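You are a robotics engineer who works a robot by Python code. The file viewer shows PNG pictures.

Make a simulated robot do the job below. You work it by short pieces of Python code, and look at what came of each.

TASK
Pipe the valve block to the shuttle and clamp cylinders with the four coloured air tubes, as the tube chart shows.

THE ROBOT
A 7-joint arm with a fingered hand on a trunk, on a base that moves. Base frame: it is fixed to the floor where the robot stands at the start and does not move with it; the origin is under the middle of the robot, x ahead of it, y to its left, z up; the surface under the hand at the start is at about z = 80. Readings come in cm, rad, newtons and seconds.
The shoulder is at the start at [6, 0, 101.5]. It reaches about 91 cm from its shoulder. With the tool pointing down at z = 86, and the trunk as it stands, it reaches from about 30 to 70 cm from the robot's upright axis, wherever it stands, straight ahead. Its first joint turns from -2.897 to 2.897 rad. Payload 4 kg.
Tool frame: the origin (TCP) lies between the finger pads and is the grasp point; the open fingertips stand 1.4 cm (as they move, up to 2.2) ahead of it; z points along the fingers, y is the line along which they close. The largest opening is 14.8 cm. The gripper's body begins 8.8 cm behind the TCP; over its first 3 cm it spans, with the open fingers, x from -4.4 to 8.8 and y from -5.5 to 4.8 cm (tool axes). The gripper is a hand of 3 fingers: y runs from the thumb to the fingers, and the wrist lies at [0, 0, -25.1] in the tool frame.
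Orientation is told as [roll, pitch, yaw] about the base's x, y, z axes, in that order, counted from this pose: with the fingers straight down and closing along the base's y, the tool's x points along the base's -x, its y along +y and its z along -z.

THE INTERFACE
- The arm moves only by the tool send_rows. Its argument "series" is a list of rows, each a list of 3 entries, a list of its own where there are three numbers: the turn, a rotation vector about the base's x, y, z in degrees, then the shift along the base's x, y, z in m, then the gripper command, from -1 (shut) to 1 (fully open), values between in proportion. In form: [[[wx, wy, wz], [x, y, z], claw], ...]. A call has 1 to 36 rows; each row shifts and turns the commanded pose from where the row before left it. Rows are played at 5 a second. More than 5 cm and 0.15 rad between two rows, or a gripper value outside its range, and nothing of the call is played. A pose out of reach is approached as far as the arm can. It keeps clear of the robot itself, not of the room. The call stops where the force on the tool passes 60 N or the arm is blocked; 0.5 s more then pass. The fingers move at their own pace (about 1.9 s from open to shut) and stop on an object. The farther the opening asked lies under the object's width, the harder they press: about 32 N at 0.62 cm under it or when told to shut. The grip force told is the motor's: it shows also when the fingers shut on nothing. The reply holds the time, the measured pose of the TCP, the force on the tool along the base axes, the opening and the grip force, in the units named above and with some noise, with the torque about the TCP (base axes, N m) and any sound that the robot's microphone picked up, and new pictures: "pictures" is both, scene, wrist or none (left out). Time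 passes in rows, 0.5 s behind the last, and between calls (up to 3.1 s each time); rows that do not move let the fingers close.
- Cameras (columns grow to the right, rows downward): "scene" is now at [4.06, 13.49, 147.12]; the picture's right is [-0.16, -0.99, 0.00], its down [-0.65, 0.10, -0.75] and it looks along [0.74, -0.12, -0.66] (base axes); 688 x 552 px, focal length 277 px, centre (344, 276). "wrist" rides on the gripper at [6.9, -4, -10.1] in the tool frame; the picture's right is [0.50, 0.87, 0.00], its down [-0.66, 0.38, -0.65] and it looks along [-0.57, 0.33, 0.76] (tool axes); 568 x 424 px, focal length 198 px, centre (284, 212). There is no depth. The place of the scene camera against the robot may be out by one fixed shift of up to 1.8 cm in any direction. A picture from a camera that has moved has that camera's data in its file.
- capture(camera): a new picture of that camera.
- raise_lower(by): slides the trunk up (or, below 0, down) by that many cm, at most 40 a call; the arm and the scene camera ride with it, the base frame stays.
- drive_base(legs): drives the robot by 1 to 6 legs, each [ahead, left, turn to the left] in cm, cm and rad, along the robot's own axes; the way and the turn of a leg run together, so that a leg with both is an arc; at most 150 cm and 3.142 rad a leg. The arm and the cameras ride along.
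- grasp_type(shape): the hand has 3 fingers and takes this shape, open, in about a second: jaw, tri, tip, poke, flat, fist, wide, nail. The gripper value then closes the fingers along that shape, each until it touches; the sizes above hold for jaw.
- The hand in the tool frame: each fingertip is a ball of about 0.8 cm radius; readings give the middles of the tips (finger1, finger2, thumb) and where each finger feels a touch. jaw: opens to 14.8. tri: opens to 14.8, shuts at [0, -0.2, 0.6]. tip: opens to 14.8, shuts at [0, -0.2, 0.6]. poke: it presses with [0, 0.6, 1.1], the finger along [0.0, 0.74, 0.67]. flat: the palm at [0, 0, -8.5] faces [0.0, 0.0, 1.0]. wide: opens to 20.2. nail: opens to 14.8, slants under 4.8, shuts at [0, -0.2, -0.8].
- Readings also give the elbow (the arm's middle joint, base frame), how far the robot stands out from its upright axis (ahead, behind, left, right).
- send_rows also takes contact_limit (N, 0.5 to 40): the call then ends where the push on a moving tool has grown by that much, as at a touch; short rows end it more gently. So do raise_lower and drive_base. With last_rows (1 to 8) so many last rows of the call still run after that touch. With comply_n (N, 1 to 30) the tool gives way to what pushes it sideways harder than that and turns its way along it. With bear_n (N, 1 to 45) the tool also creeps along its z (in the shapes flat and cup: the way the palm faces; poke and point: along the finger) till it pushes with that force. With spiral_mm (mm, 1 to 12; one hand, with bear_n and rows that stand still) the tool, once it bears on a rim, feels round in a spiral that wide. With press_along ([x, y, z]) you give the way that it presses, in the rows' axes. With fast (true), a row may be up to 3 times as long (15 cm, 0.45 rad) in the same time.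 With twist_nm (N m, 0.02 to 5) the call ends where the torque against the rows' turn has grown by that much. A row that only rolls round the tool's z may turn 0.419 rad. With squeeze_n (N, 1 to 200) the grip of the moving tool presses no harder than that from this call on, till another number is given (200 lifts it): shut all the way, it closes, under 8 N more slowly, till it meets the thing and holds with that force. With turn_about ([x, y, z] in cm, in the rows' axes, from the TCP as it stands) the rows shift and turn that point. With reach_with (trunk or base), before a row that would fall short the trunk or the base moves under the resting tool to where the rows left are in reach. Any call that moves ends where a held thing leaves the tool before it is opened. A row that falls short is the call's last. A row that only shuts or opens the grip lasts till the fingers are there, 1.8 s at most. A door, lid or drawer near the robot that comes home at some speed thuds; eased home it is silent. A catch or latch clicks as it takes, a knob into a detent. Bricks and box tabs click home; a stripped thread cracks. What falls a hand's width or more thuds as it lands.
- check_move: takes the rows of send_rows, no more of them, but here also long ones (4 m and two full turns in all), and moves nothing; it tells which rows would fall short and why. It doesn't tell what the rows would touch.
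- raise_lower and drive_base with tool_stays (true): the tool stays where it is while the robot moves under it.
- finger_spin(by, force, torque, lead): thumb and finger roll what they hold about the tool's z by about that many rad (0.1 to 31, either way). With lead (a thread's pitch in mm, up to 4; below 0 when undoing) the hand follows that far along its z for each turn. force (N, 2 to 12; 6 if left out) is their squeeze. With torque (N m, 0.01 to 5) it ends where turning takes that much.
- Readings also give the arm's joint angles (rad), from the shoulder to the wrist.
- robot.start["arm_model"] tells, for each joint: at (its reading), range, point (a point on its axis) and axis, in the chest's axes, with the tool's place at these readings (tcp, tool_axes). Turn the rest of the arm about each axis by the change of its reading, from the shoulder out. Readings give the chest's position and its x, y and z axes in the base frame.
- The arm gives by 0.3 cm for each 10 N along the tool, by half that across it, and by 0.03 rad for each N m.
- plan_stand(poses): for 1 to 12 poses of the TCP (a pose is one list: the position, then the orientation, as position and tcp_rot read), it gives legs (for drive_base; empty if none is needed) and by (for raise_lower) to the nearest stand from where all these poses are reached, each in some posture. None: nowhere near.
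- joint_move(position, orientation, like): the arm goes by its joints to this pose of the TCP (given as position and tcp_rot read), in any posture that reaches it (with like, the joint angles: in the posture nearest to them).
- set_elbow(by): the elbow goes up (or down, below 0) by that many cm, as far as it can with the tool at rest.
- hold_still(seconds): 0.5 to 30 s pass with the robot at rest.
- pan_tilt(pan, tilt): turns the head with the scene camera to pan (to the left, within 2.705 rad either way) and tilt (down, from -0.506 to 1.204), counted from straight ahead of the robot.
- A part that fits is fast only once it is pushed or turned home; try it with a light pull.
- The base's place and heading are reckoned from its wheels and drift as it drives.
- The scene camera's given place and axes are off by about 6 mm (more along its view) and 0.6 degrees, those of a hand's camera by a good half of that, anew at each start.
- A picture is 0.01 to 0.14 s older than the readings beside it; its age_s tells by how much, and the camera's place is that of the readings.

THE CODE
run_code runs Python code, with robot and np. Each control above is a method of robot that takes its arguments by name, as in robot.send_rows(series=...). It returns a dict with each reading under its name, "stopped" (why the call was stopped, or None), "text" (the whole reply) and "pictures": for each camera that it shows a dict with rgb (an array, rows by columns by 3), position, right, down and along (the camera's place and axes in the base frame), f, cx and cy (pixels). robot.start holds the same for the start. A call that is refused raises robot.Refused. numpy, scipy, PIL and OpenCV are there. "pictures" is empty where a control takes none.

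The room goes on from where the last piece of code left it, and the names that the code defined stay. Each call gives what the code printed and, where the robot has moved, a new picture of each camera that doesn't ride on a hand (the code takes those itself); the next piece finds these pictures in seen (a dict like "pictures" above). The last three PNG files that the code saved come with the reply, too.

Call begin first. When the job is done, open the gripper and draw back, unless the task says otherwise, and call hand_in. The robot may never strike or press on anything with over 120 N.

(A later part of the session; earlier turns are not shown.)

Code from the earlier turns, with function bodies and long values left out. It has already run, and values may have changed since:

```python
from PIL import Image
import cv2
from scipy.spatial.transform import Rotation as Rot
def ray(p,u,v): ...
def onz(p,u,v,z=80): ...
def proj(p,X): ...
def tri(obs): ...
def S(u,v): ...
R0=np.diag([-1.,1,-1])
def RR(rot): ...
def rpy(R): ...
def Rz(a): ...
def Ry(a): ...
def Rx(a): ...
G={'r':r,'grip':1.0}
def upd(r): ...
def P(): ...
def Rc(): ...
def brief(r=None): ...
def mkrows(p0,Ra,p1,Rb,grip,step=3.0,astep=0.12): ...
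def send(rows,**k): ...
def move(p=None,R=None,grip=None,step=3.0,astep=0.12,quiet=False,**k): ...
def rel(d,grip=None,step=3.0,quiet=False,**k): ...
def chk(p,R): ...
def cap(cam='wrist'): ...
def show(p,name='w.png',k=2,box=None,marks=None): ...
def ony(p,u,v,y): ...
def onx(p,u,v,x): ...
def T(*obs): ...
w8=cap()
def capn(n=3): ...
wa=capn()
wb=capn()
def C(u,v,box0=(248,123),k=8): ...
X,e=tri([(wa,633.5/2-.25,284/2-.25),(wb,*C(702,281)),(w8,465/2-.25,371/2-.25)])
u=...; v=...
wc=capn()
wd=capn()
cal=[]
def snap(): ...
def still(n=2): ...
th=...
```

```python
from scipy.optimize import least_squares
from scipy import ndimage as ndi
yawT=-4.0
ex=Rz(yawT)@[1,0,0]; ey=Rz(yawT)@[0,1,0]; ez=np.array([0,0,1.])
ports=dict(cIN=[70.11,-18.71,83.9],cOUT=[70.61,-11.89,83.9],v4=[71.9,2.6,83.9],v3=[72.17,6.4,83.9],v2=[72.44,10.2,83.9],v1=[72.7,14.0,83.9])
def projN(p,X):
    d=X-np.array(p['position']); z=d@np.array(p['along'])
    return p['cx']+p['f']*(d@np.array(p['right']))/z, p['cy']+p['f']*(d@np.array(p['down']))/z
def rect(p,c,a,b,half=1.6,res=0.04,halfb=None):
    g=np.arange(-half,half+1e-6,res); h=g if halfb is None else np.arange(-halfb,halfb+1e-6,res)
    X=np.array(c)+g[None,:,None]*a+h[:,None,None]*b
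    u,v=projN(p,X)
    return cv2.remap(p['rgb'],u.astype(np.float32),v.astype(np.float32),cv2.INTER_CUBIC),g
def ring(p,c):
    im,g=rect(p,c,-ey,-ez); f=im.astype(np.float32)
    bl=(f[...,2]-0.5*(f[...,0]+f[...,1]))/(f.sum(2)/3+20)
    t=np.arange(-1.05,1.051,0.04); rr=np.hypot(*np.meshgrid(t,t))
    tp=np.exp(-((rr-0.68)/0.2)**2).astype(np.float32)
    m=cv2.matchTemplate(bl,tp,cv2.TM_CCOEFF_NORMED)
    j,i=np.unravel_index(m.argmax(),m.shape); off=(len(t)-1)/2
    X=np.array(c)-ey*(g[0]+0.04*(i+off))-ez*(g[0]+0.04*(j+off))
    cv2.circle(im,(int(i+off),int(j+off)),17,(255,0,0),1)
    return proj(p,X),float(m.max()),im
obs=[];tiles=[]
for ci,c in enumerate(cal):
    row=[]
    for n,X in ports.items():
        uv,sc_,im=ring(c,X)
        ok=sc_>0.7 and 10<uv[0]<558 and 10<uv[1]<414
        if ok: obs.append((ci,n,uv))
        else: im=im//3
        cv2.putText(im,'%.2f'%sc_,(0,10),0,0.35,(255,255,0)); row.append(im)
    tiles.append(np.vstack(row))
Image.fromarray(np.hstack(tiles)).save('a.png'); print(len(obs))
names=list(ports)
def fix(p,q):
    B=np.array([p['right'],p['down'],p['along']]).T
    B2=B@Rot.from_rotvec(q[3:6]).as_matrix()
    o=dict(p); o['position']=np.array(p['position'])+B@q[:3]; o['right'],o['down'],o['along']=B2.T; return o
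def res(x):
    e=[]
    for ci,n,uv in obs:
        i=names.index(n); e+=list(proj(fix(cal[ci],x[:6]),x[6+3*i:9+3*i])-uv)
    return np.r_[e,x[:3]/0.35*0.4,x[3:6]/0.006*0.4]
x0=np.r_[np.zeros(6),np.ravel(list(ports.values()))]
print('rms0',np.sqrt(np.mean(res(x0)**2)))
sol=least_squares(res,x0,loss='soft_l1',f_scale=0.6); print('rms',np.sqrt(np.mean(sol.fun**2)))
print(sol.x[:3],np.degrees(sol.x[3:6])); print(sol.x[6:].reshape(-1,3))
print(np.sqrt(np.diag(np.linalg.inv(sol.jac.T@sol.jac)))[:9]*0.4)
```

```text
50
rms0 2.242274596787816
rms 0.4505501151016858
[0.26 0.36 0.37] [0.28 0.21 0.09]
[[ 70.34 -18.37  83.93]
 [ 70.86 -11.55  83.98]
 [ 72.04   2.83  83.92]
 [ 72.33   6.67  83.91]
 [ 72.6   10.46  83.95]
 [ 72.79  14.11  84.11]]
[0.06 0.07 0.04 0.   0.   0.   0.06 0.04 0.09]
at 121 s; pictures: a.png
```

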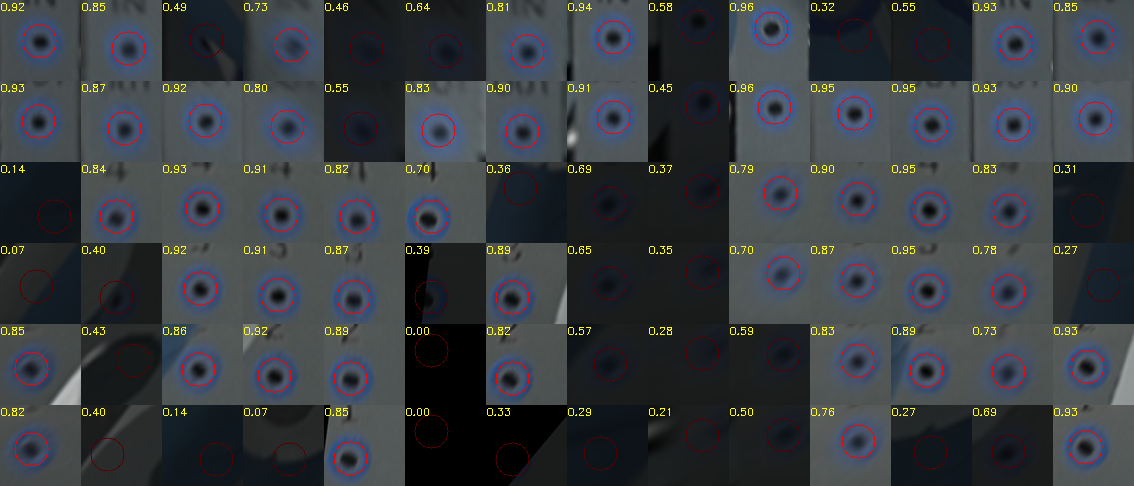

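```python
Q=sol.x[:6].copy()
PORT={n:sol.x[6+3*i:9+3*i].copy() for i,n in enumerate(names)}
def snap(n=1):
    ps=[cap() for _ in range(n)]
    p=dict(ps[0]); p['rgb']=np.mean([q['rgb'].astype(float) for q in ps],0).round().astype(np.uint8)
    for k in ('position','right','down','along'): p[k]=np.mean([q[k] for q in ps],0)
    p=fix(p,Q); p['tcp']=P(); p['R']=Rc(); return p
# plug model: origin at the sleeve's rear face centre, axis a toward the stem tip
LS,LT,LF=2.55,3.87,0.65
def frame(a):
    a=np.array(a,float); a/=np.linalg.norm(a); b=np.cross(ez,a); b/=np.linalg.norm(b); return a,b,np.cross(a,b)
def cylpts(o,a,s0,s1,r,n=18,ph=0):
    a,b,c=frame(a); t=np.arange(n)*2*np.pi/n+ph
    ring_=r*(np.cos(t)[:,None]*b+np.sin(t)[:,None]*c)
    return np.vstack([o+a*s0+ring_,o+a*s1+ring_])
def drawplug(im,p,o,a,box,k,col=(255,0,255),ph=0):
    for s0,s1,r,n in [(0,LS,0.81,6),(LS,LT,0.3,18),(-LF,0,0.3,18)]:
        u,v=projN(p,cylpts(np.array(o,float),a,s0,s1,r,n,ph))
        pts=np.c_[(u-box[0]+.5)*k-.5,(v-box[1]+.5)*k-.5].astype(np.float32)
        h=cv2.convexHull(pts); cv2.polylines(im,[np.round(h).astype(np.int32)],True,col,1)
def zoom(p,X,name='z.png',hw=60,hh=45,k=8,plugs=(),marks=(),save=True):
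    u,v=proj(p,X); u=int(np.clip(round(u),hw,568-hw)); v=int(np.clip(round(v),hh,424-hh)); box=(u-hw,v-hh,u+hw,v+hh)
    im=cv2.resize(np.ascontiguousarray(p['rgb'][box[1]:box[3],box[0]:box[2]]),None,fx=k,fy=k,interpolation=cv2.INTER_CUBIC)
    im=(255*(im/255.)**0.8).astype(np.uint8)
    for pl in plugs: drawplug(im,p,pl[0],pl[1],box,k,ph=pl[2] if len(pl)>2 else 0)
    for M in marks:
        uu,vv=proj(p,M); cv2.drawMarker(im,(int((uu-box[0]+.5)*k),int((vv-box[1]+.5)*k)),(0,255,0),cv2.MARKER_CROSS,12,1)
    p['box']=box; p['k']=k
    if save: Image.fromarray(im).save(name)
    return im
def Z(p,u,v): return (p['box'][0]+(u+.5)/p['k']-.5,p['box'][1]+(v+.5)/p['k']-.5)
def az(d): return np.array([np.cos(np.radians(d)),np.sin(np.radians(d)),0])
move([64,-14,97],Rz(-50)@R0,quiet=True)
move([80,-34,97],Rz(-79)@R0,quiet=True)
move([80.5,-34,87],Rz(-79)@R0,grip=0.0); still(3)
pa=snap(2); show(pa,'w.png')
wbf=fix(wb,Q)
tip=onz(wbf,*C(402,283),80.7); sr=onz(wbf,*C(850,281),80.7); print(tip,sr,np.linalg.norm(tip-sr))
a=(tip-sr)/np.linalg.norm(tip-sr); print(np.degrees(np.arctan2(a[1],a[0])))
_=zoom(pa,sr+a*1.3,plugs=[(sr,a)])
```

```text
t 125.5 pos [80.54, -33.87, 87.02] rot [0.001, -0.004, -1.379] F [-0.4, 0.1, 0.4] T [-0.03, -0.04, 0.03] w 9.05 ff 0.2 stop None
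    joints allow a turn about the tool's z of [4.014, -2.793]
[ 80.91 -36.68  80.7 ] [ 81.17 -32.69  80.7 ] 4.007583716344377
-93.77950361929514
at 126 s; pictures: scene, w.png, z.png
```

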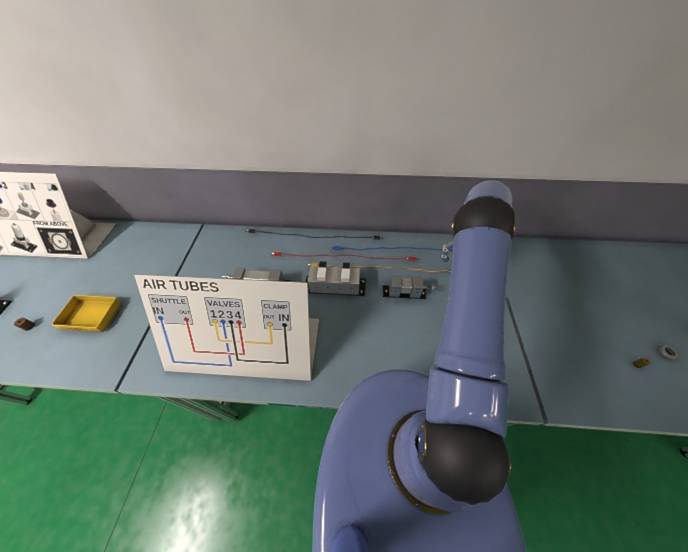

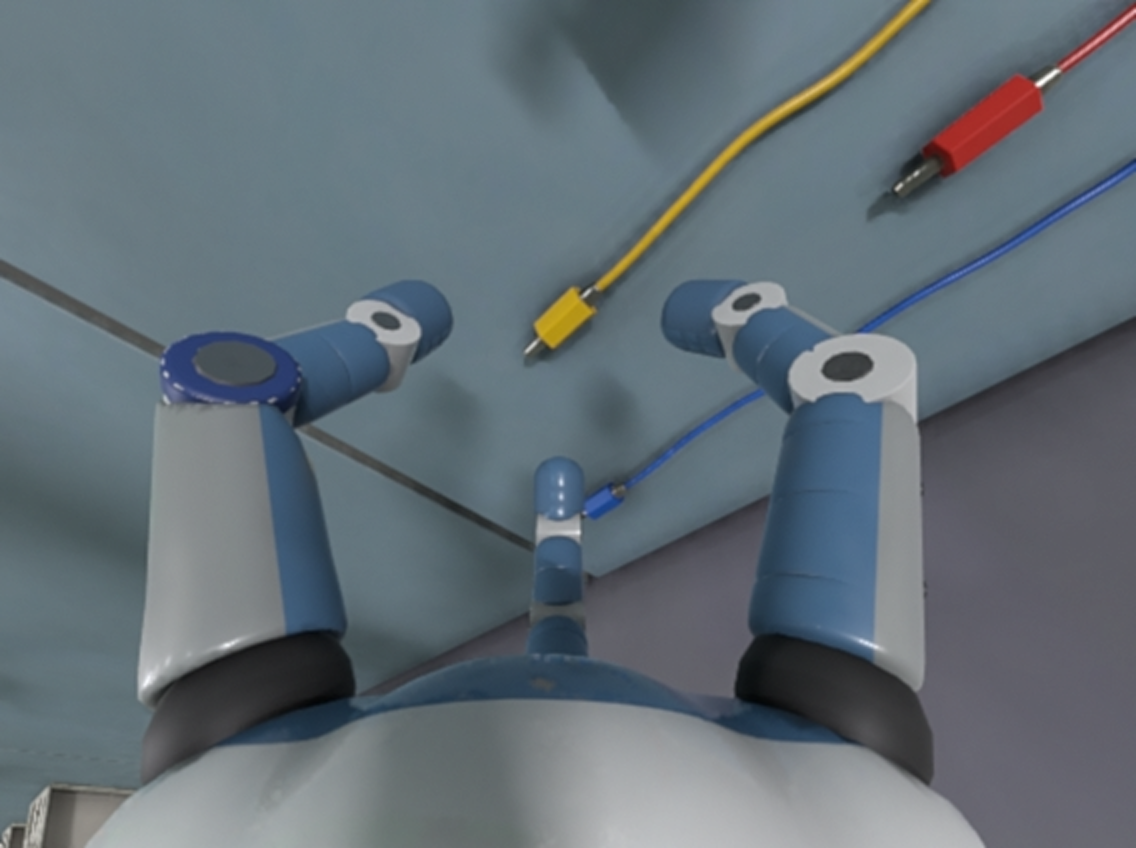

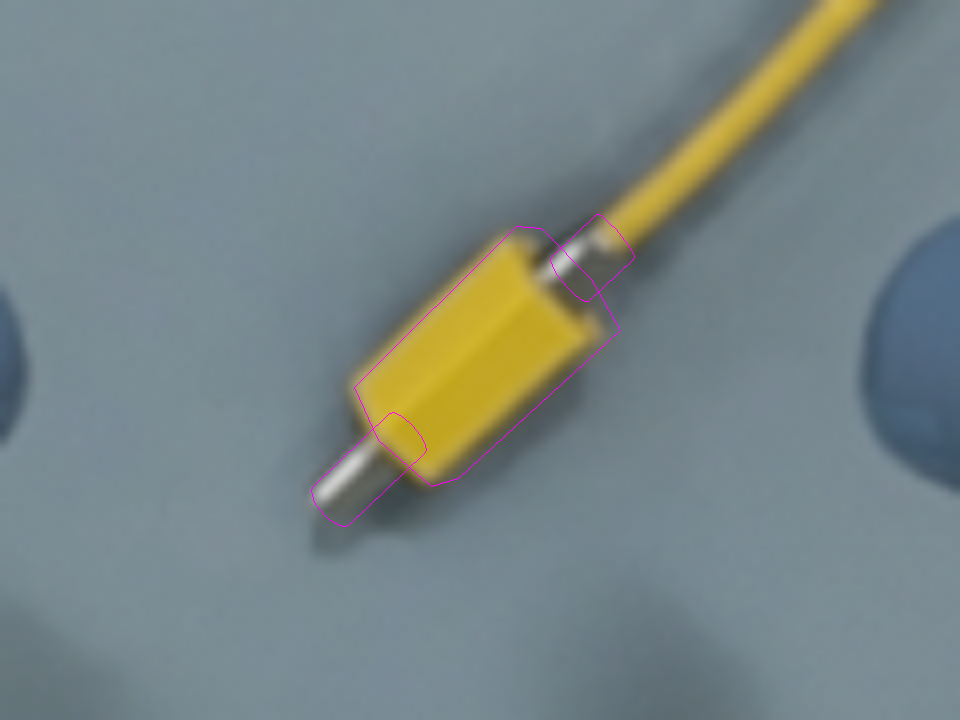

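```python
LS,LT,LF=2.6,4.0,0.65
def wait(n=3,**k): return send([[[0,0,0],[0,0,0],G['grip']]]*n,**k)
def setgrip(g,n=3,**k): return send([[[0,0,0],[0,0,0],float(g)]]*n,**k)
def g_of(w): return w/7.4-1
def tipsB(): return np.array([P()+Rc()@np.array(t) for t in G['r']['fingertips']])
oY=sr.copy(); aY=a.copy(); A_=-93.8
psi=12
Rg=Rz(A_+30-psi)@R0   # finger2 at 60-psi left of the plug's axis
_,lft,_=frame(aY)
tc=oY+aY*(-0.1)+lft*0.19
move([tc[0],tc[1],83.5],Rg,grip=g_of(4.0)); wait(3)
move([tc[0],tc[1],82.6],Rg)
pb=snap(); zoom(pb,oY+aY*1.3,'z1.png',hw=80,hh=60,k=6,plugs=[(oY,aY)])
r=rel([0,0,-1.6],step=0.15,contact_limit=2.5); print(r['text'])
pb=snap(); _=zoom(pb,oY+aY*1.3,'z2.png',hw=80,hh=60,k=6,plugs=[(oY,aY)])
```

```text
t 127.3 pos [81.26, -32.73, 83.31] rot [0.0, 0.001, -1.324] F [0.4, -0.2, 0.5] T [0.01, 0.0, 0.0] w 3.95 ff 0.0 stop None
    joints allow a turn about the tool's z of [4.014, -2.793]
t 128.6 pos [81.37, -32.47, 82.52] rot [0.001, 0.001, -1.324] F [-0.1, 0.8, 0.7] T [0.01, -0.02, 0.0] w 4.11 ff 0.1 stop None
    joints allow a turn about the tool's z of [4.014, -2.618]
t 131.2 pos [81.46, -32.45, 81.54] rot [0.001, 0.001, -1.324] F [-0.6, 0.9, 2.8] T [-0.03, -0.03, -0.02] w 4.0 ff 0.1 stop stopped in row 11: the force on the tool changed by as much as was asked; the commanded pose now lies on the row's line, as far along as the tool got
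    touch [[2.37, 1.27, 1.53], [-2.26, 1.27, 1.49], None]
    joints allow a turn about the tool's z of [4.014, -2.618]
    stopped in row 11 the force on the tool changed by as much as was asked; the commanded pose now lies on the row's line, as far along as the tool got
clock: 131.2
position: [81.46, -32.45, 81.54]
tcp_rot: [0.001, 0.001, -1.324]
force: [-0.6, 0.9, 2.8]
wrist_torque: [-0.03, -0.03, -0.02]
grip_width: 4.0
finger_force: 0.1
shape: jaw
fingertips: [[2.4, 1.43, 0.59], [-2.43, 1.39, 0.6], [-0.04, -2.8, 0.65]]
touch: [[2.37, 1.27, 1.53], [-2.26, 1.27, 1.49], -]
joint angles: [0.185, 1.236, -0.365, 1.042, 0.433, 0.932, -0.833]
elbow: [57.38, -18.5, 123.29]
joints allow a turn about the tool's z of: [4.014, -2.618]
trunk travel left (down, up): [-58.9, 0.1]
robot x, y, heading: [19.18, -11.23, -0.007]
stands out: [67.9, 34.5, 32.9, 32.3]
chest position: [19.26, -10.77, 115.41]
chest axes: [[1.0, -0.0051, 0.0], [0.0051, 1.0, -0.0001], [0.0, 0.0001, 1.0]]
head pan, tilt: [-0.002, 0.949]
stopped in row 11: the force on the tool changed by as much as was asked; the commanded pose now lies on the row's line, as far along as the tool got
at 131 s; pictures: scene, z1.png, z2.png
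```

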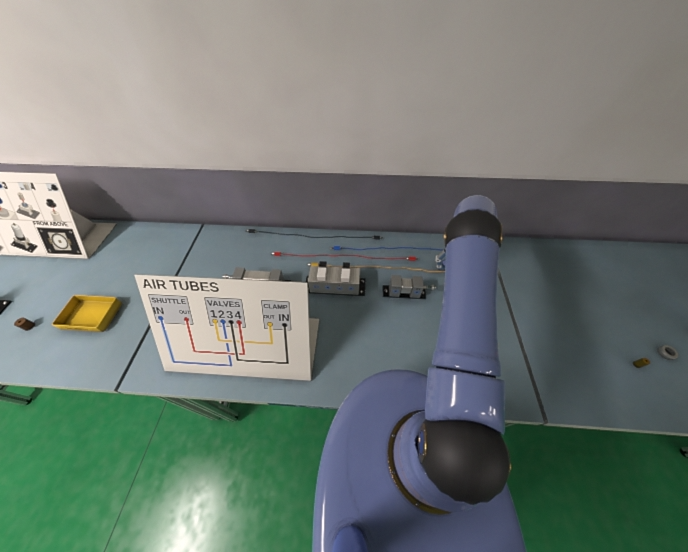

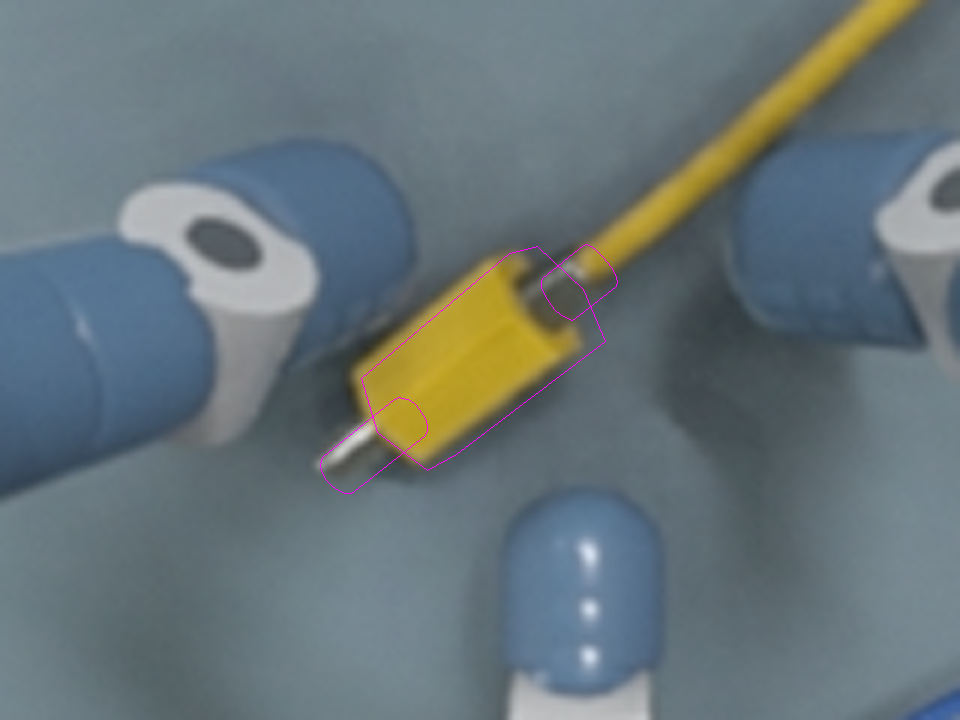

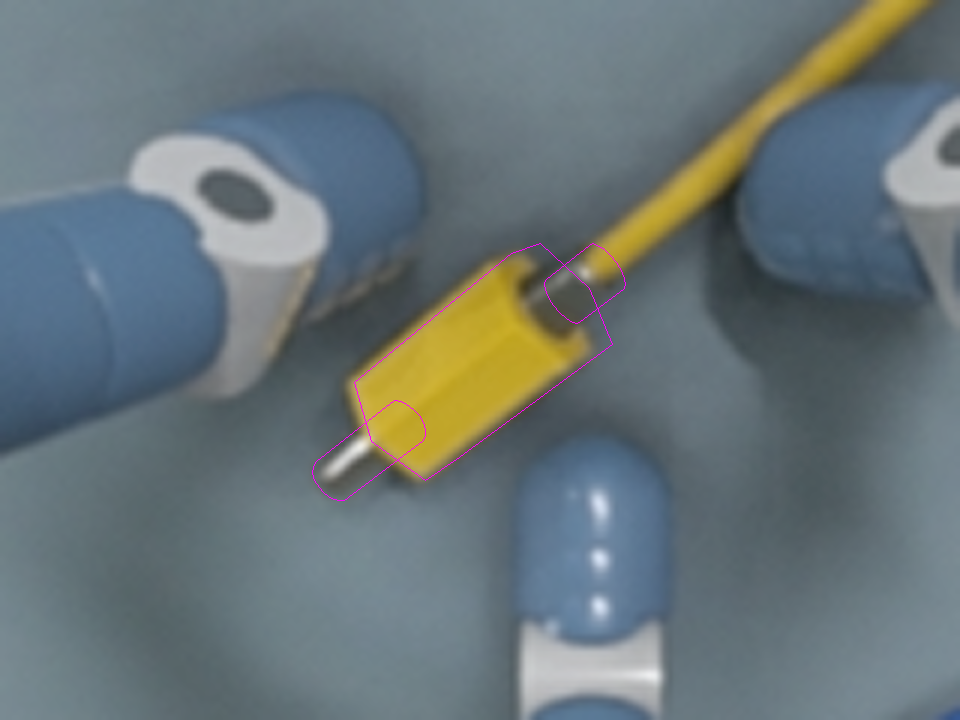

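```python
def tips(r=None):
    r=r or G['r']; print('   tips',r['fingertips'],'touch',r.get('touch'))
rel([0,0,0.08],quiet=True); rel([-0.1,-0.3,0])
ims=[]
for w in [2.6,1.9,1.4]:
    r=setgrip(g_of(w),3,squeeze_n=12); brief(r); tips()
    p=snap(); ims.append(zoom(p,P(),hw=70,hh=55,k=5,save=False))
Image.fromarray(np.hstack(ims[1:])).save('z1.png')
```

```text
t 132.3 pos [81.48, -32.9, 81.57] rot [0.001, 0.001, -1.324] F [-0.8, -0.6, 0.0] T [-0.01, 0.01, 0.02] w 4.08 ff 0.2 stop None
    joints allow a turn about the tool's z of [4.014, -2.618]
t 134.4 pos [81.49, -32.87, 81.58] rot [0.001, 0.001, -1.324] F [0.2, 0.3, 0.3] T [0.01, -0.02, -0.01] w 2.57 ff 0.0 stop stopped in row 3: the held thing left the tool; the commanded pose is now the measured one
    mean force [0.22, -0.12, 0.2]
    touch [None, [-1.82, 0.98, 1.58], None]
    joints allow a turn about the tool's z of [4.014, -2.618]
    stopped in row 3 the held thing left the tool; the commanded pose is now the measured one
   tips [[1.94, 1.09, 0.52], [-1.96, 1.15, 0.67], [0.0, -2.18, 0.6]] touch [None, [-1.82, 0.98, 1.58], None]
t 135.9 pos [81.34, -32.75, 81.69] rot [0.001, 0.001, -1.324] F [0.3, -1.1, 3.3] T [0.02, 0.05, -0.02] w 1.86 ff 2.7 stop None
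    mean force [0.01, -0.06, 1.51]
    touch [[0.78, 0.04, 0.78], [-0.76, 0.18, 0.72], [-0.06, -1.0, 0.81]]
    joints allow a turn about the tool's z of [4.014, -2.618]
   tips [[0.85, 0.61, 0.23], [-0.87, 0.66, 0.33], [0.0, -1.42, 0.53]] touch [[0.78, 0.04, 0.78], [-0.76, 0.18, 0.72], [-0.06, -1.0, 0.81]]
t 136.6 pos [81.33, -32.77, 81.68] rot [0.001, 0.001, -1.324] F [-0.1, 0.2, 2.6] T [-0.01, 0.04, 0.0] w 1.75 ff 5.2 stop None
    mean force [-0.08, -0.15, 3.11]
    touch [[0.74, 0.08, 0.73], [-0.75, 0.2, 0.69], [-0.09, -0.99, 0.82]]
    joints allow a turn about the tool's z of [4.014, -2.618]
   tips [[0.99, 0.63, 0.46], [-0.97, 0.73, 0.4], [0.0, -1.42, 0.53]] touch [[0.74, 0.08, 0.73], [-0.75, 0.2, 0.69], [-0.09, -0.99, 0.82]]
at 137 s; pictures: scene, z1.png
```

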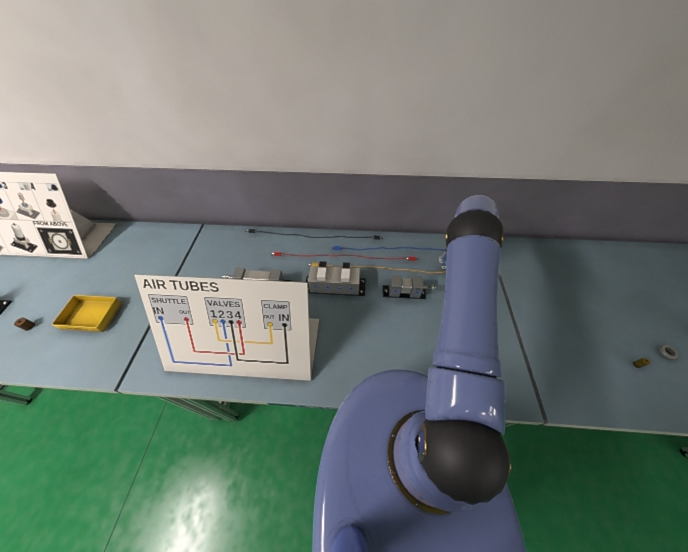

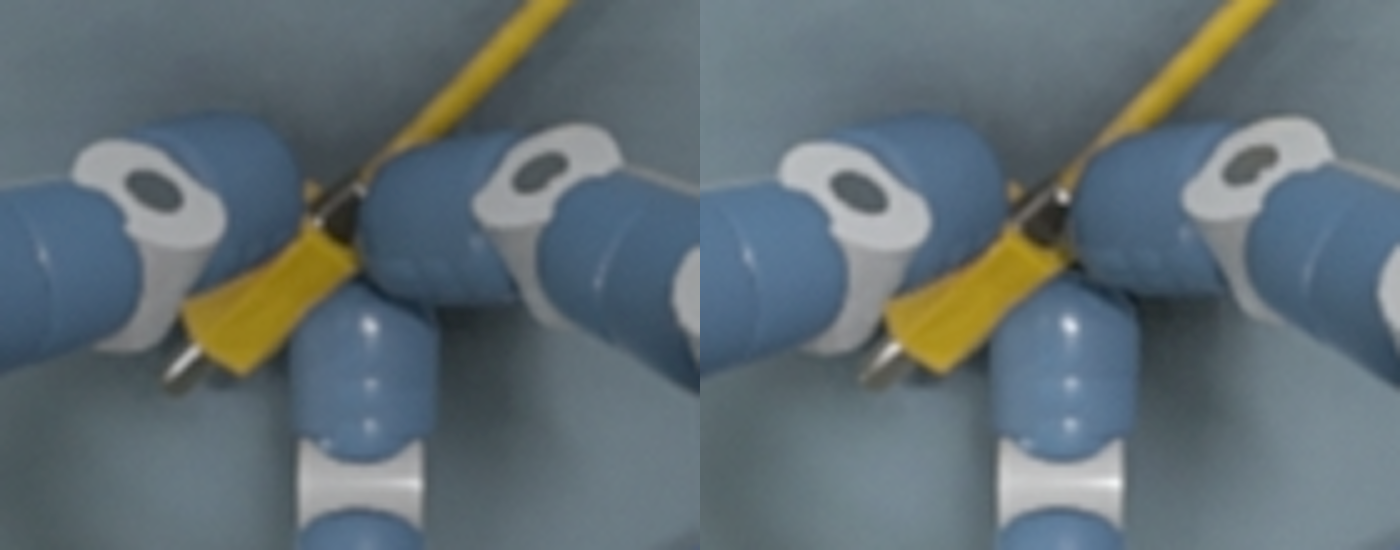

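```python
r=setgrip(-1,4,squeeze_n=14); brief(r); tips()
p=snap(); i1=zoom(p,P(),hw=70,hh=55,k=5,save=False)
r=rel([0,0,3],step=0.6); tips()
wait(3); tips()
p=snap(); i2=zoom(p,P(),hw=70,hh=55,k=5,save=False)
Image.fromarray(np.hstack([i1,i2])).save('z1.png'); show(p,'w.png')
```

```text
t 137.6 pos [81.33, -32.76, 81.68] rot [0.001, 0.001, -1.324] F [-0.6, 0.4, 3.9] T [-0.01, 0.02, 0.04] w 1.75 ff 5.4 stop None
    mean force [-0.34, -0.09, 3.07]
    touch [[0.64, 0.18, 0.79], [-0.88, 0.16, 0.67], [-0.06, -1.02, 0.78]]
    joints allow a turn about the tool's z of [4.014, -2.618]
   tips [[0.95, 0.55, 0.31], [-0.97, 0.73, 0.4], [0.0, -1.42, 0.53]] touch [[0.64, 0.18, 0.79], [-0.88, 0.16, 0.67], [-0.06, -1.02, 0.78]]
t 138.9 pos [81.27, -32.86, 84.64] rot [0.002, -0.003, -1.322] F [-0.4, 0.4, 0.3] T [-0.01, 0.0, 0.0] w 1.37 ff 9.8 stop None
    touch [[0.49, 0.3, 1.06], [-0.92, 0.2, 1.14], [-0.18, -0.84, 0.68]]
    joints allow a turn about the tool's z of [4.014, -2.618]
   tips [[0.7, 0.47, 0.34], [-0.97, 0.73, 0.4], [-0.03, -1.19, 0.39]] touch [[0.49, 0.3, 1.06], [-0.92, 0.2, 1.14], [-0.18, -0.84, 0.68]]
   tips [[0.7, 0.47, 0.34], [-0.93, 0.68, 0.46], [-0.03, -1.19, 0.39]] touch [[0.5, 0.3, 1.17], [-0.79, 0.2, 1.11], [-0.19, -0.79, 0.66]]
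at 140 s; pictures: scene, z1.png, w.png
```

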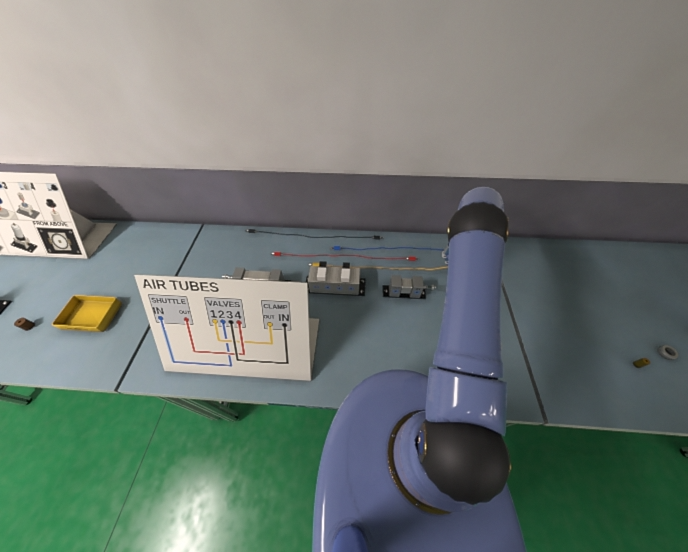

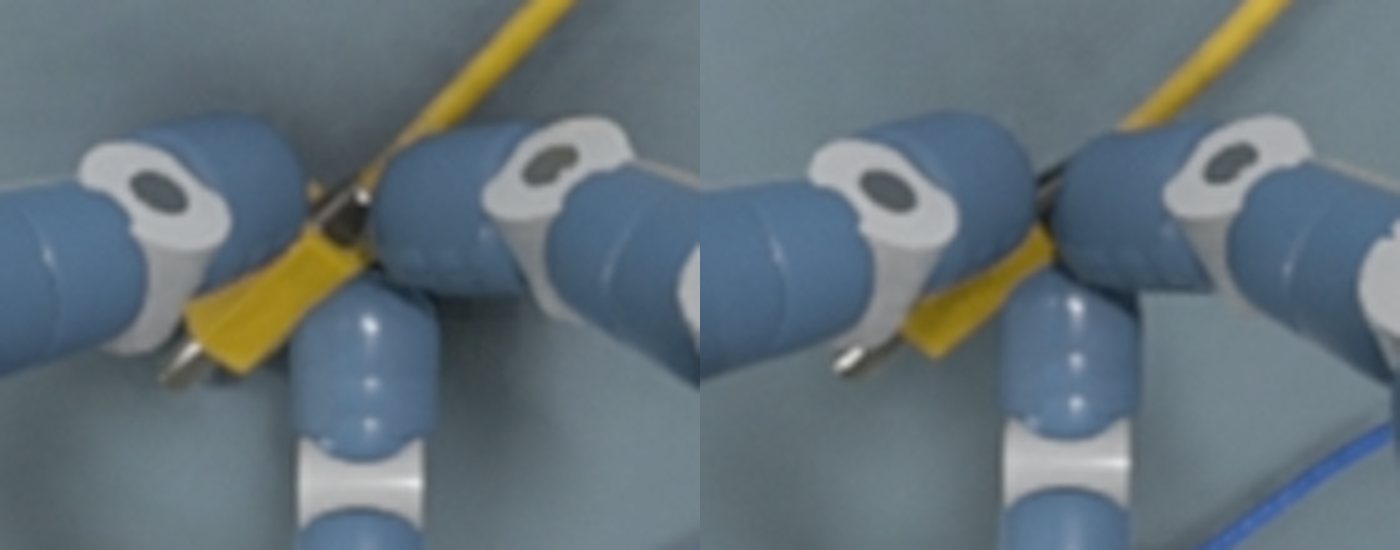

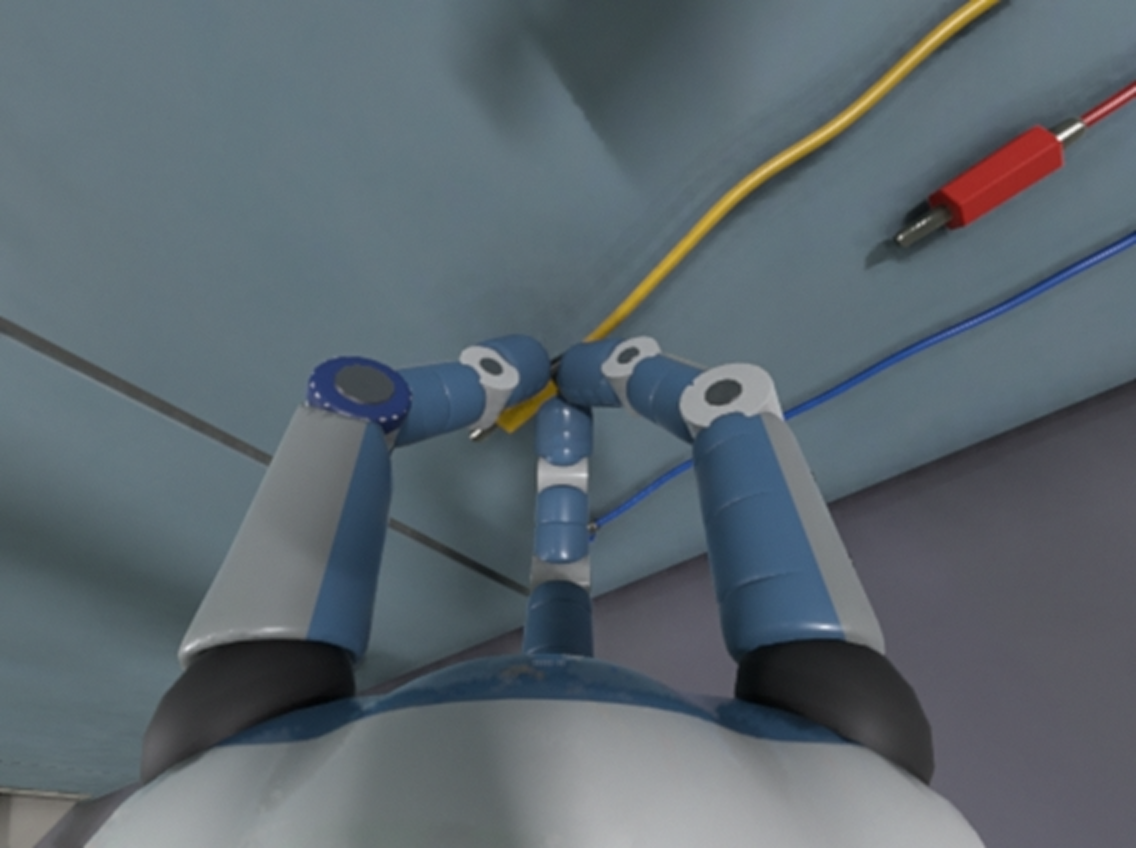

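```python
r=rel([0,0,-3.0],step=0.3,contact_limit=2); tips()
r=setgrip(g_of(4.0),4); 
rel([0,0,4],step=1)
r=upd(robot.grasp_type(shape='nail')); G['grip']=1.0
r=setgrip(g_of(4.0),4); wait(2); tips()
pa=snap(2); show(pa,'w.png'); _=zoom(pa,oY+aY*1.3,'z1.png',plugs=[(oY,aY)])
```

```text
t 142.3 pos [81.4, -32.83, 81.97] rot [0.0, -0.002, -1.322] F [0.1, -0.1, 1.1] T [0.0, 0.01, -0.05] w 1.36 ff 10.7 stop stopped in row 10: the force on the tool changed by as much as was asked; the commanded pose now lies on the row's line, as far along as the tool got
    touch [[0.52, 0.32, 1.14], [-0.76, 0.27, 1.14], [-0.19, -0.88, 0.71]]
    joints allow a turn about the tool's z of [4.014, -2.618]
    stopped in row 10 the force on the tool changed by as much as was asked; the commanded pose now lies on the row's line, as far along as the tool got
   tips [[0.7, 0.47, 0.34], [-0.86, 0.84, 0.44], [-0.03, -1.19, 0.39]] touch [[0.52, 0.32, 1.14], [-0.76, 0.27, 1.14], [-0.19, -0.88, 0.71]]
t 146.1 pos [81.38, -32.76, 85.88] rot [0.0, -0.002, -1.322] F [0.8, -0.4, 0.1] T [0.01, 0.0, -0.01] w 3.94 ff 0.0 stop None
    joints allow a turn about the tool's z of [4.014, -2.618]
   tips [[2.36, 1.41, -0.79], [-2.4, 1.43, -0.79], [0.03, -2.78, -0.85]] touch None
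at 151 s; pictures: scene, w.png, z1.png
```

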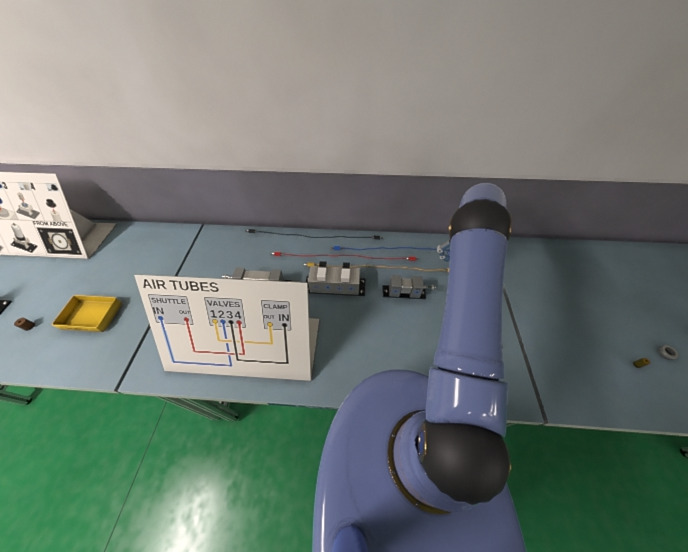

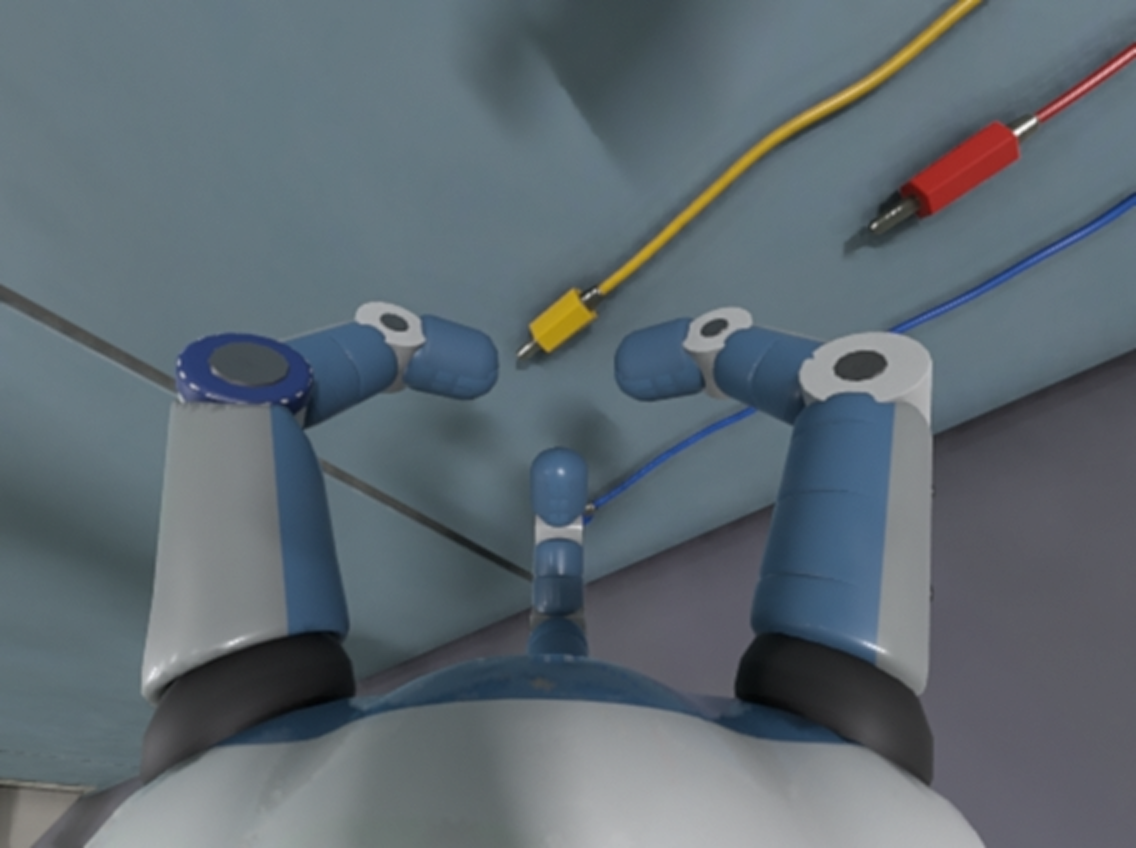

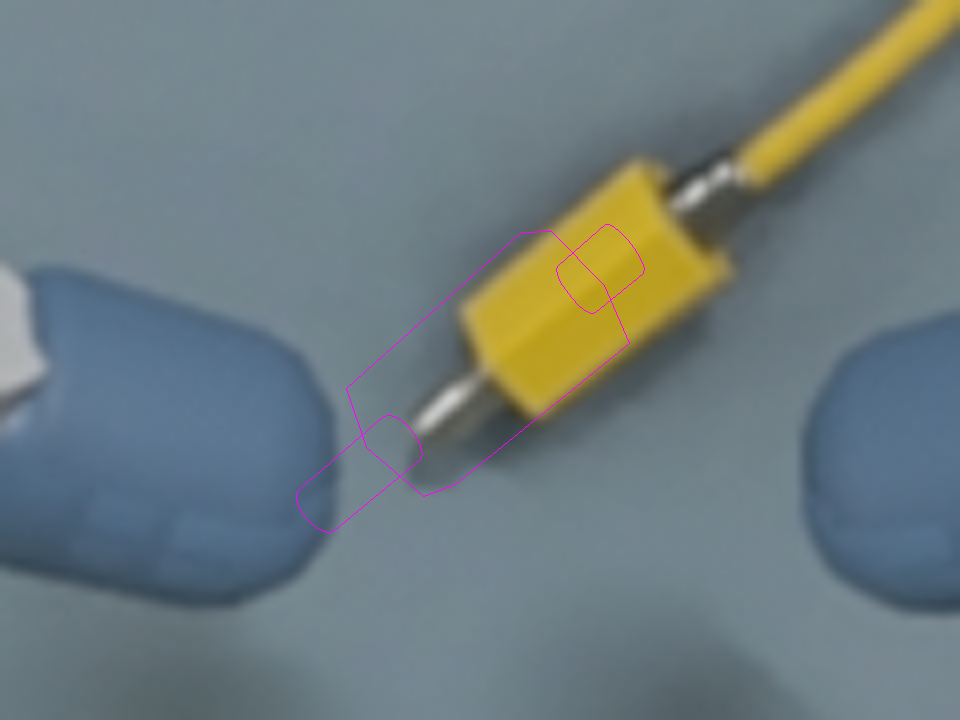

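```python
from scipy.optimize import minimize
LS,LT,LF,RH=2.5,3.9,0.7,0.78
def drawplug(im,p,o,a,box,k,col=(255,0,255),ph=0):
    for s0,s1,r,n in [(0,LS,RH,6),(LS,LT,0.3,18),(-LF,0,0.3,18)]:
        u,v=projN(p,cylpts(np.array(o,float),a,s0,s1,r,n,ph))
        pts=np.c_[(u-box[0]+.5)*k-.5,(v-box[1]+.5)*k-.5].astype(np.float32)
        h=cv2.convexHull(pts); cv2.polylines(im,[np.round(h).astype(np.int32)],True,col,1)
def colmask(im,col):
    f=im.astype(np.float32); r,g,b=f[...,0],f[...,1],f[...,2]
    if col=='y': m=(0.5*(r+g)-b)
    elif col=='r': m=(r-0.5*(g+b))
    elif col=='b': m=(b-0.5*(r+g))
    else: m=-(r+g+b)/3
    return m
def fitplug(p,col,o,A,z=80.68,hw=32,free_size=False,name='z1.png',k=10):
    c=np.array([o[0],o[1],z])+az(A)*1.25
    u,v=proj(p,c); u=int(np.clip(round(u),hw,568-hw)); v=int(np.clip(round(v),hw,424-hw)); box=(u-hw,v-hw,u+hw,v+hw)
    m=colmask(p['rgb'][box[1]:box[3],box[0]:box[2]],col)
    lo=np.median(m); sm=cv2.GaussianBlur(m,(0,0),2.0); hi=sm[hw-14:hw+14,hw-14:hw+14].max()
    m=np.clip(((m-lo)/(hi-lo)-0.15)/0.6,0,1)
    mb=cv2.morphologyEx((m>0.5).astype(np.uint8),cv2.MORPH_OPEN,np.ones((5,5),np.uint8))
    n,lab,st,cen=cv2.connectedComponentsWithStats(mb)
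    i=1+np.argmin([np.hypot(*(cen[j]-hw))-0.02*st[j,4] for j in range(1,n)])
    c=onz(p,box[0]+cen[i][0],box[1]+cen[i][1],z)
    yy,xx=np.mgrid[box[1]:box[3],box[0]:box[2]]
    def rend(x):
        a=az(x[2]); L=x[4] if free_size else LS; R_=x[5] if free_size else RH
        o_=np.array([x[0],x[1],z])-a*L/2
        uu,vv=projN(p,cylpts(o_,a,0,L,R_,6,x[3]))
        h=cv2.convexHull(np.c_[uu,vv].astype(np.float32),returnPoints=False)[:,0]
        hp=np.c_[uu,vv][h]; ce=hp.mean(0); d=np.full(xx.shape,-1e9)
        for q0,q1 in zip(hp,np.roll(hp,-1,0)):
            e=q1-q0; nn=np.array([e[1],-e[0]])/(np.linalg.norm(e)+1e-9)
            if nn@(ce-q0)>0: nn=-nn
            d=np.maximum(d,(xx-q0[0])*nn[0]+(yy-q0[1])*nn[1])
        return 1/(1+np.exp(np.clip(d/0.45,-30,30)))
    best=None
    for dA in (0,-20,20):
        x0=[c[0],c[1],A+dA,0.0]+([LS,RH] if free_size else [])
        s_=least_squares(lambda x:np.r_[(rend(x)-m).ravel(),x[3]*5],x0,x_scale=[.1,.1,3,.1]+([.1,.05] if free_size else []),diff_step=None,loss='soft_l1',f_scale=0.3)
        if best is None or s_.cost<best.cost: best=s_
    x=best.x; a=az(x[2]); o_=np.array([x[0],x[1],z])-a*LS/2
    im=zoom(p,o_+a*1.5,name,hw=44,hh=34,k=k,plugs=[(o_,a,x[3])],save=name is not None)
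    print('plug rear',o_,'az %.1f'%x[2],'roll %.2f'%x[3],x[4:],'cost %.1f'%best.cost)
    return o_,x[2]
oY,A_=fitplug(pa,'y',oY+[0,1.4,0],-94,free_size=True)
_=fitplug(wbf,'y',oY+[0,-1.4,0],-94,free_size=True,name='z2.png')
```

```text
plug rear [ 81.41 -31.41  80.68] az -94.7 roll -0.04 [2.22 0.76] cost 15.4
plug rear [ 81.21 -32.76  80.68] az -94.8 roll 0.03 [2.31 0.76] cost 4.1
at 151 s; pictures: z1.png, z2.png
```

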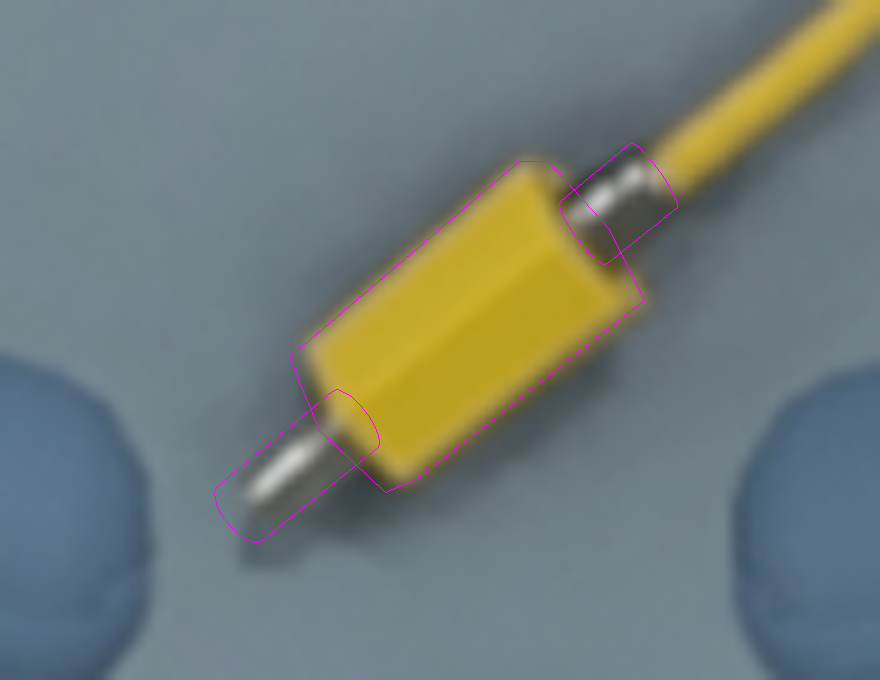

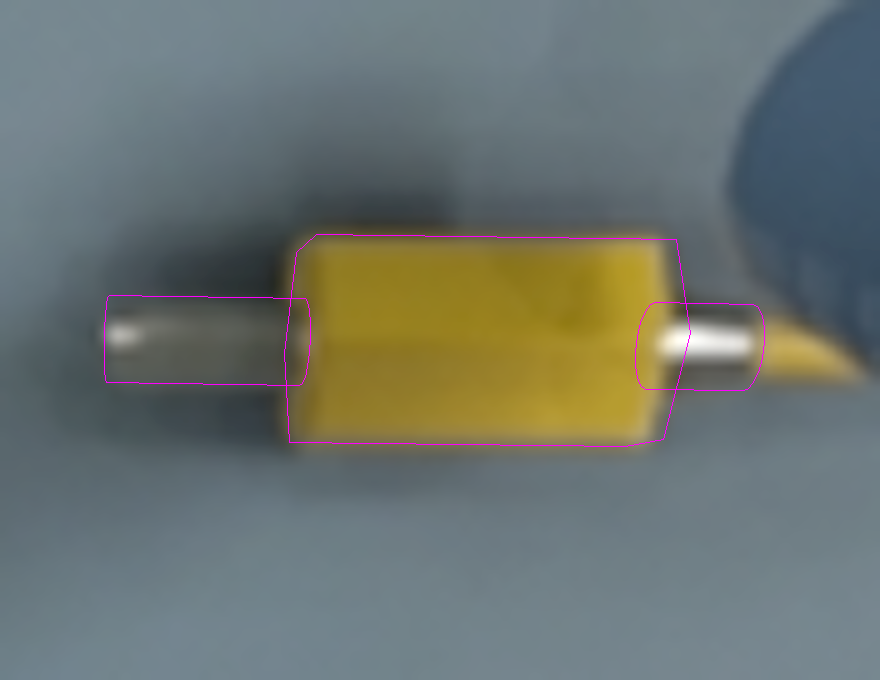

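```python
LS,LT,LF,RH=2.4,3.8,0.8,0.77
oY=oY+az(A_)*0.05
aY=az(A_); _,lft,_=frame(aY)
psi=12
Rg=Rz(A_+30-psi)@R0
tc=oY+aY*(0.2)+lft*0.19
def goto(p,R=None,tol=0.08,n=2,**k):
    R=Rc() if R is None else R
    r=move(p,R,quiet=True,**k)
    for i in range(n):
        if r['stopped'] or np.linalg.norm(P()-p)<tol: break
        r=move(p,R,quiet=True)
    return r
goto([tc[0],tc[1],82],Rg); brief()
r=rel([0,0,-2.4],step=0.15,contact_limit=2.5); tips()
p=snap(); i1=zoom(p,P(),hw=70,hh=55,k=5,save=False)
r=setgrip(-1,8,squeeze_n=5,bear_n=3); brief(); tips()
p=snap(); i2=zoom(p,P(),hw=70,hh=55,k=5,save=False)
Image.fromarray(np.hstack([i1,i2])).save('z1.png')
```

```text
t 152.2 pos [81.54, -31.71, 81.97] rot [-0.003, 0.0, -1.339] F [-0.3, 0.1, 0.1] T [-0.01, 0.02, 0.03] w 3.93 ff 0.0 stop None
    joints allow a turn about the tool's z of [4.014, -2.793]
t 155.8 pos [81.78, -31.77, 80.03] rot [-0.003, 0.0, -1.339] F [-1.4, 0.0, 1.8] T [0.02, -0.01, 0.01] w 3.95 ff 0.1 stop stopped in row 16: the force on the tool changed by as much as was asked; the commanded pose now lies on the row's line, as far along as the tool got
    touch [[2.02, 1.09, 0.05], None, None]
    joints allow a turn about the tool's z of [4.014, -2.793]
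    stopped in row 16 the force on the tool changed by as much as was asked; the commanded pose now lies on the row's line, as far along as the tool got
   tips [[2.36, 1.41, -0.79], [-2.4, 1.43, -0.79], [0.03, -2.78, -0.85]] touch [[2.02, 1.09, 0.05], None, None]
t 158.5 pos [81.61, -31.73, 79.79] rot [-0.003, -0.001, -1.339] F [-0.7, -0.7, 1.9] T [-0.03, -0.01, 0.0] w 1.0 ff 3.5 stop None
    mean force [-0.05, 0.27, 2.58]
    touch [None, None, [-0.01, -1.27, -0.46]]
    joints allow a turn about the tool's z of [4.014, -2.793]
   tips [[0.09, 0.05, -0.91], [-1.06, 0.73, -0.92], [-0.03, -1.54, -0.97]] touch [None, None, [-0.01, -1.27, -0.46]]
at 159 s; pictures: scene, z1.png
```

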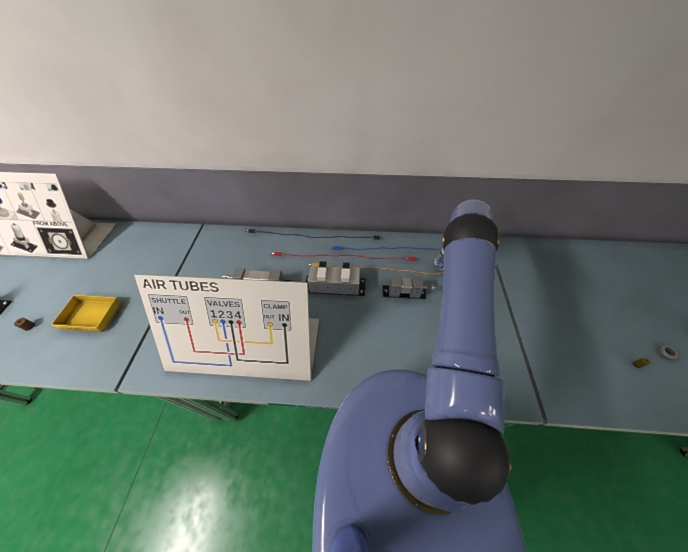

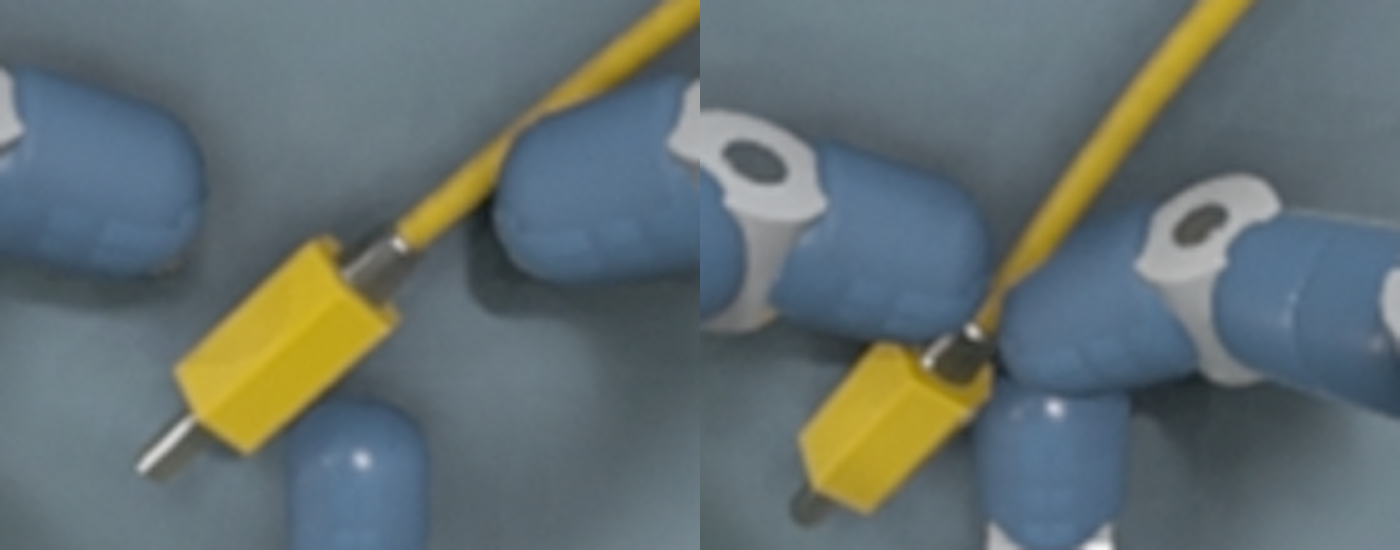

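```python
r=wait(4); brief(); tips()
r=rel([0,0,4],step=0.8); tips()
wait(3); tips()
p=snap(); i2=zoom(p,P(),hw=80,hh=65,k=6); show(p,'w.png')
```

```text
t 159.5 pos [81.6, -31.72, 79.84] rot [-0.003, -0.001, -1.339] F [-1.1, 0.9, 2.0] T [0.0, 0.02, 0.01] w 0.76 ff 5.1 stop None
    mean force [-0.47, -0.29, 2.48]
    touch [None, None, [-0.19, -1.15, -0.54]]
    joints allow a turn about the tool's z of [4.014, -2.793]
   tips [[0.09, 0.05, -0.91], [-1.06, 0.68, -0.9], [0.02, -1.48, -0.89]] touch [None, None, [-0.19, -1.15, -0.54]]
t 160.9 pos [81.75, -31.63, 83.75] rot [-0.001, -0.001, -1.339] F [0.5, -0.5, -0.2] T [0.0, 0.01, -0.01] w 0.64 ff 3.5 stop None
    touch [None, None, [-0.25, -0.95, -0.71]]
    joints allow a turn about the tool's z of [4.014, -2.793]
   tips [[0.07, 0.24, -0.81], [-1.06, 0.68, -0.9], [0.02, -1.42, -0.82]] touch [None, None, [-0.25, -0.95, -0.71]]
   tips [[0.07, 0.24, -0.81], [-1.06, 0.68, -0.9], [0.02, -1.42, -0.82]] touch [None, None, [-0.33, -0.95, -0.73]]
at 162 s; pictures: scene, z.png, w.png
```

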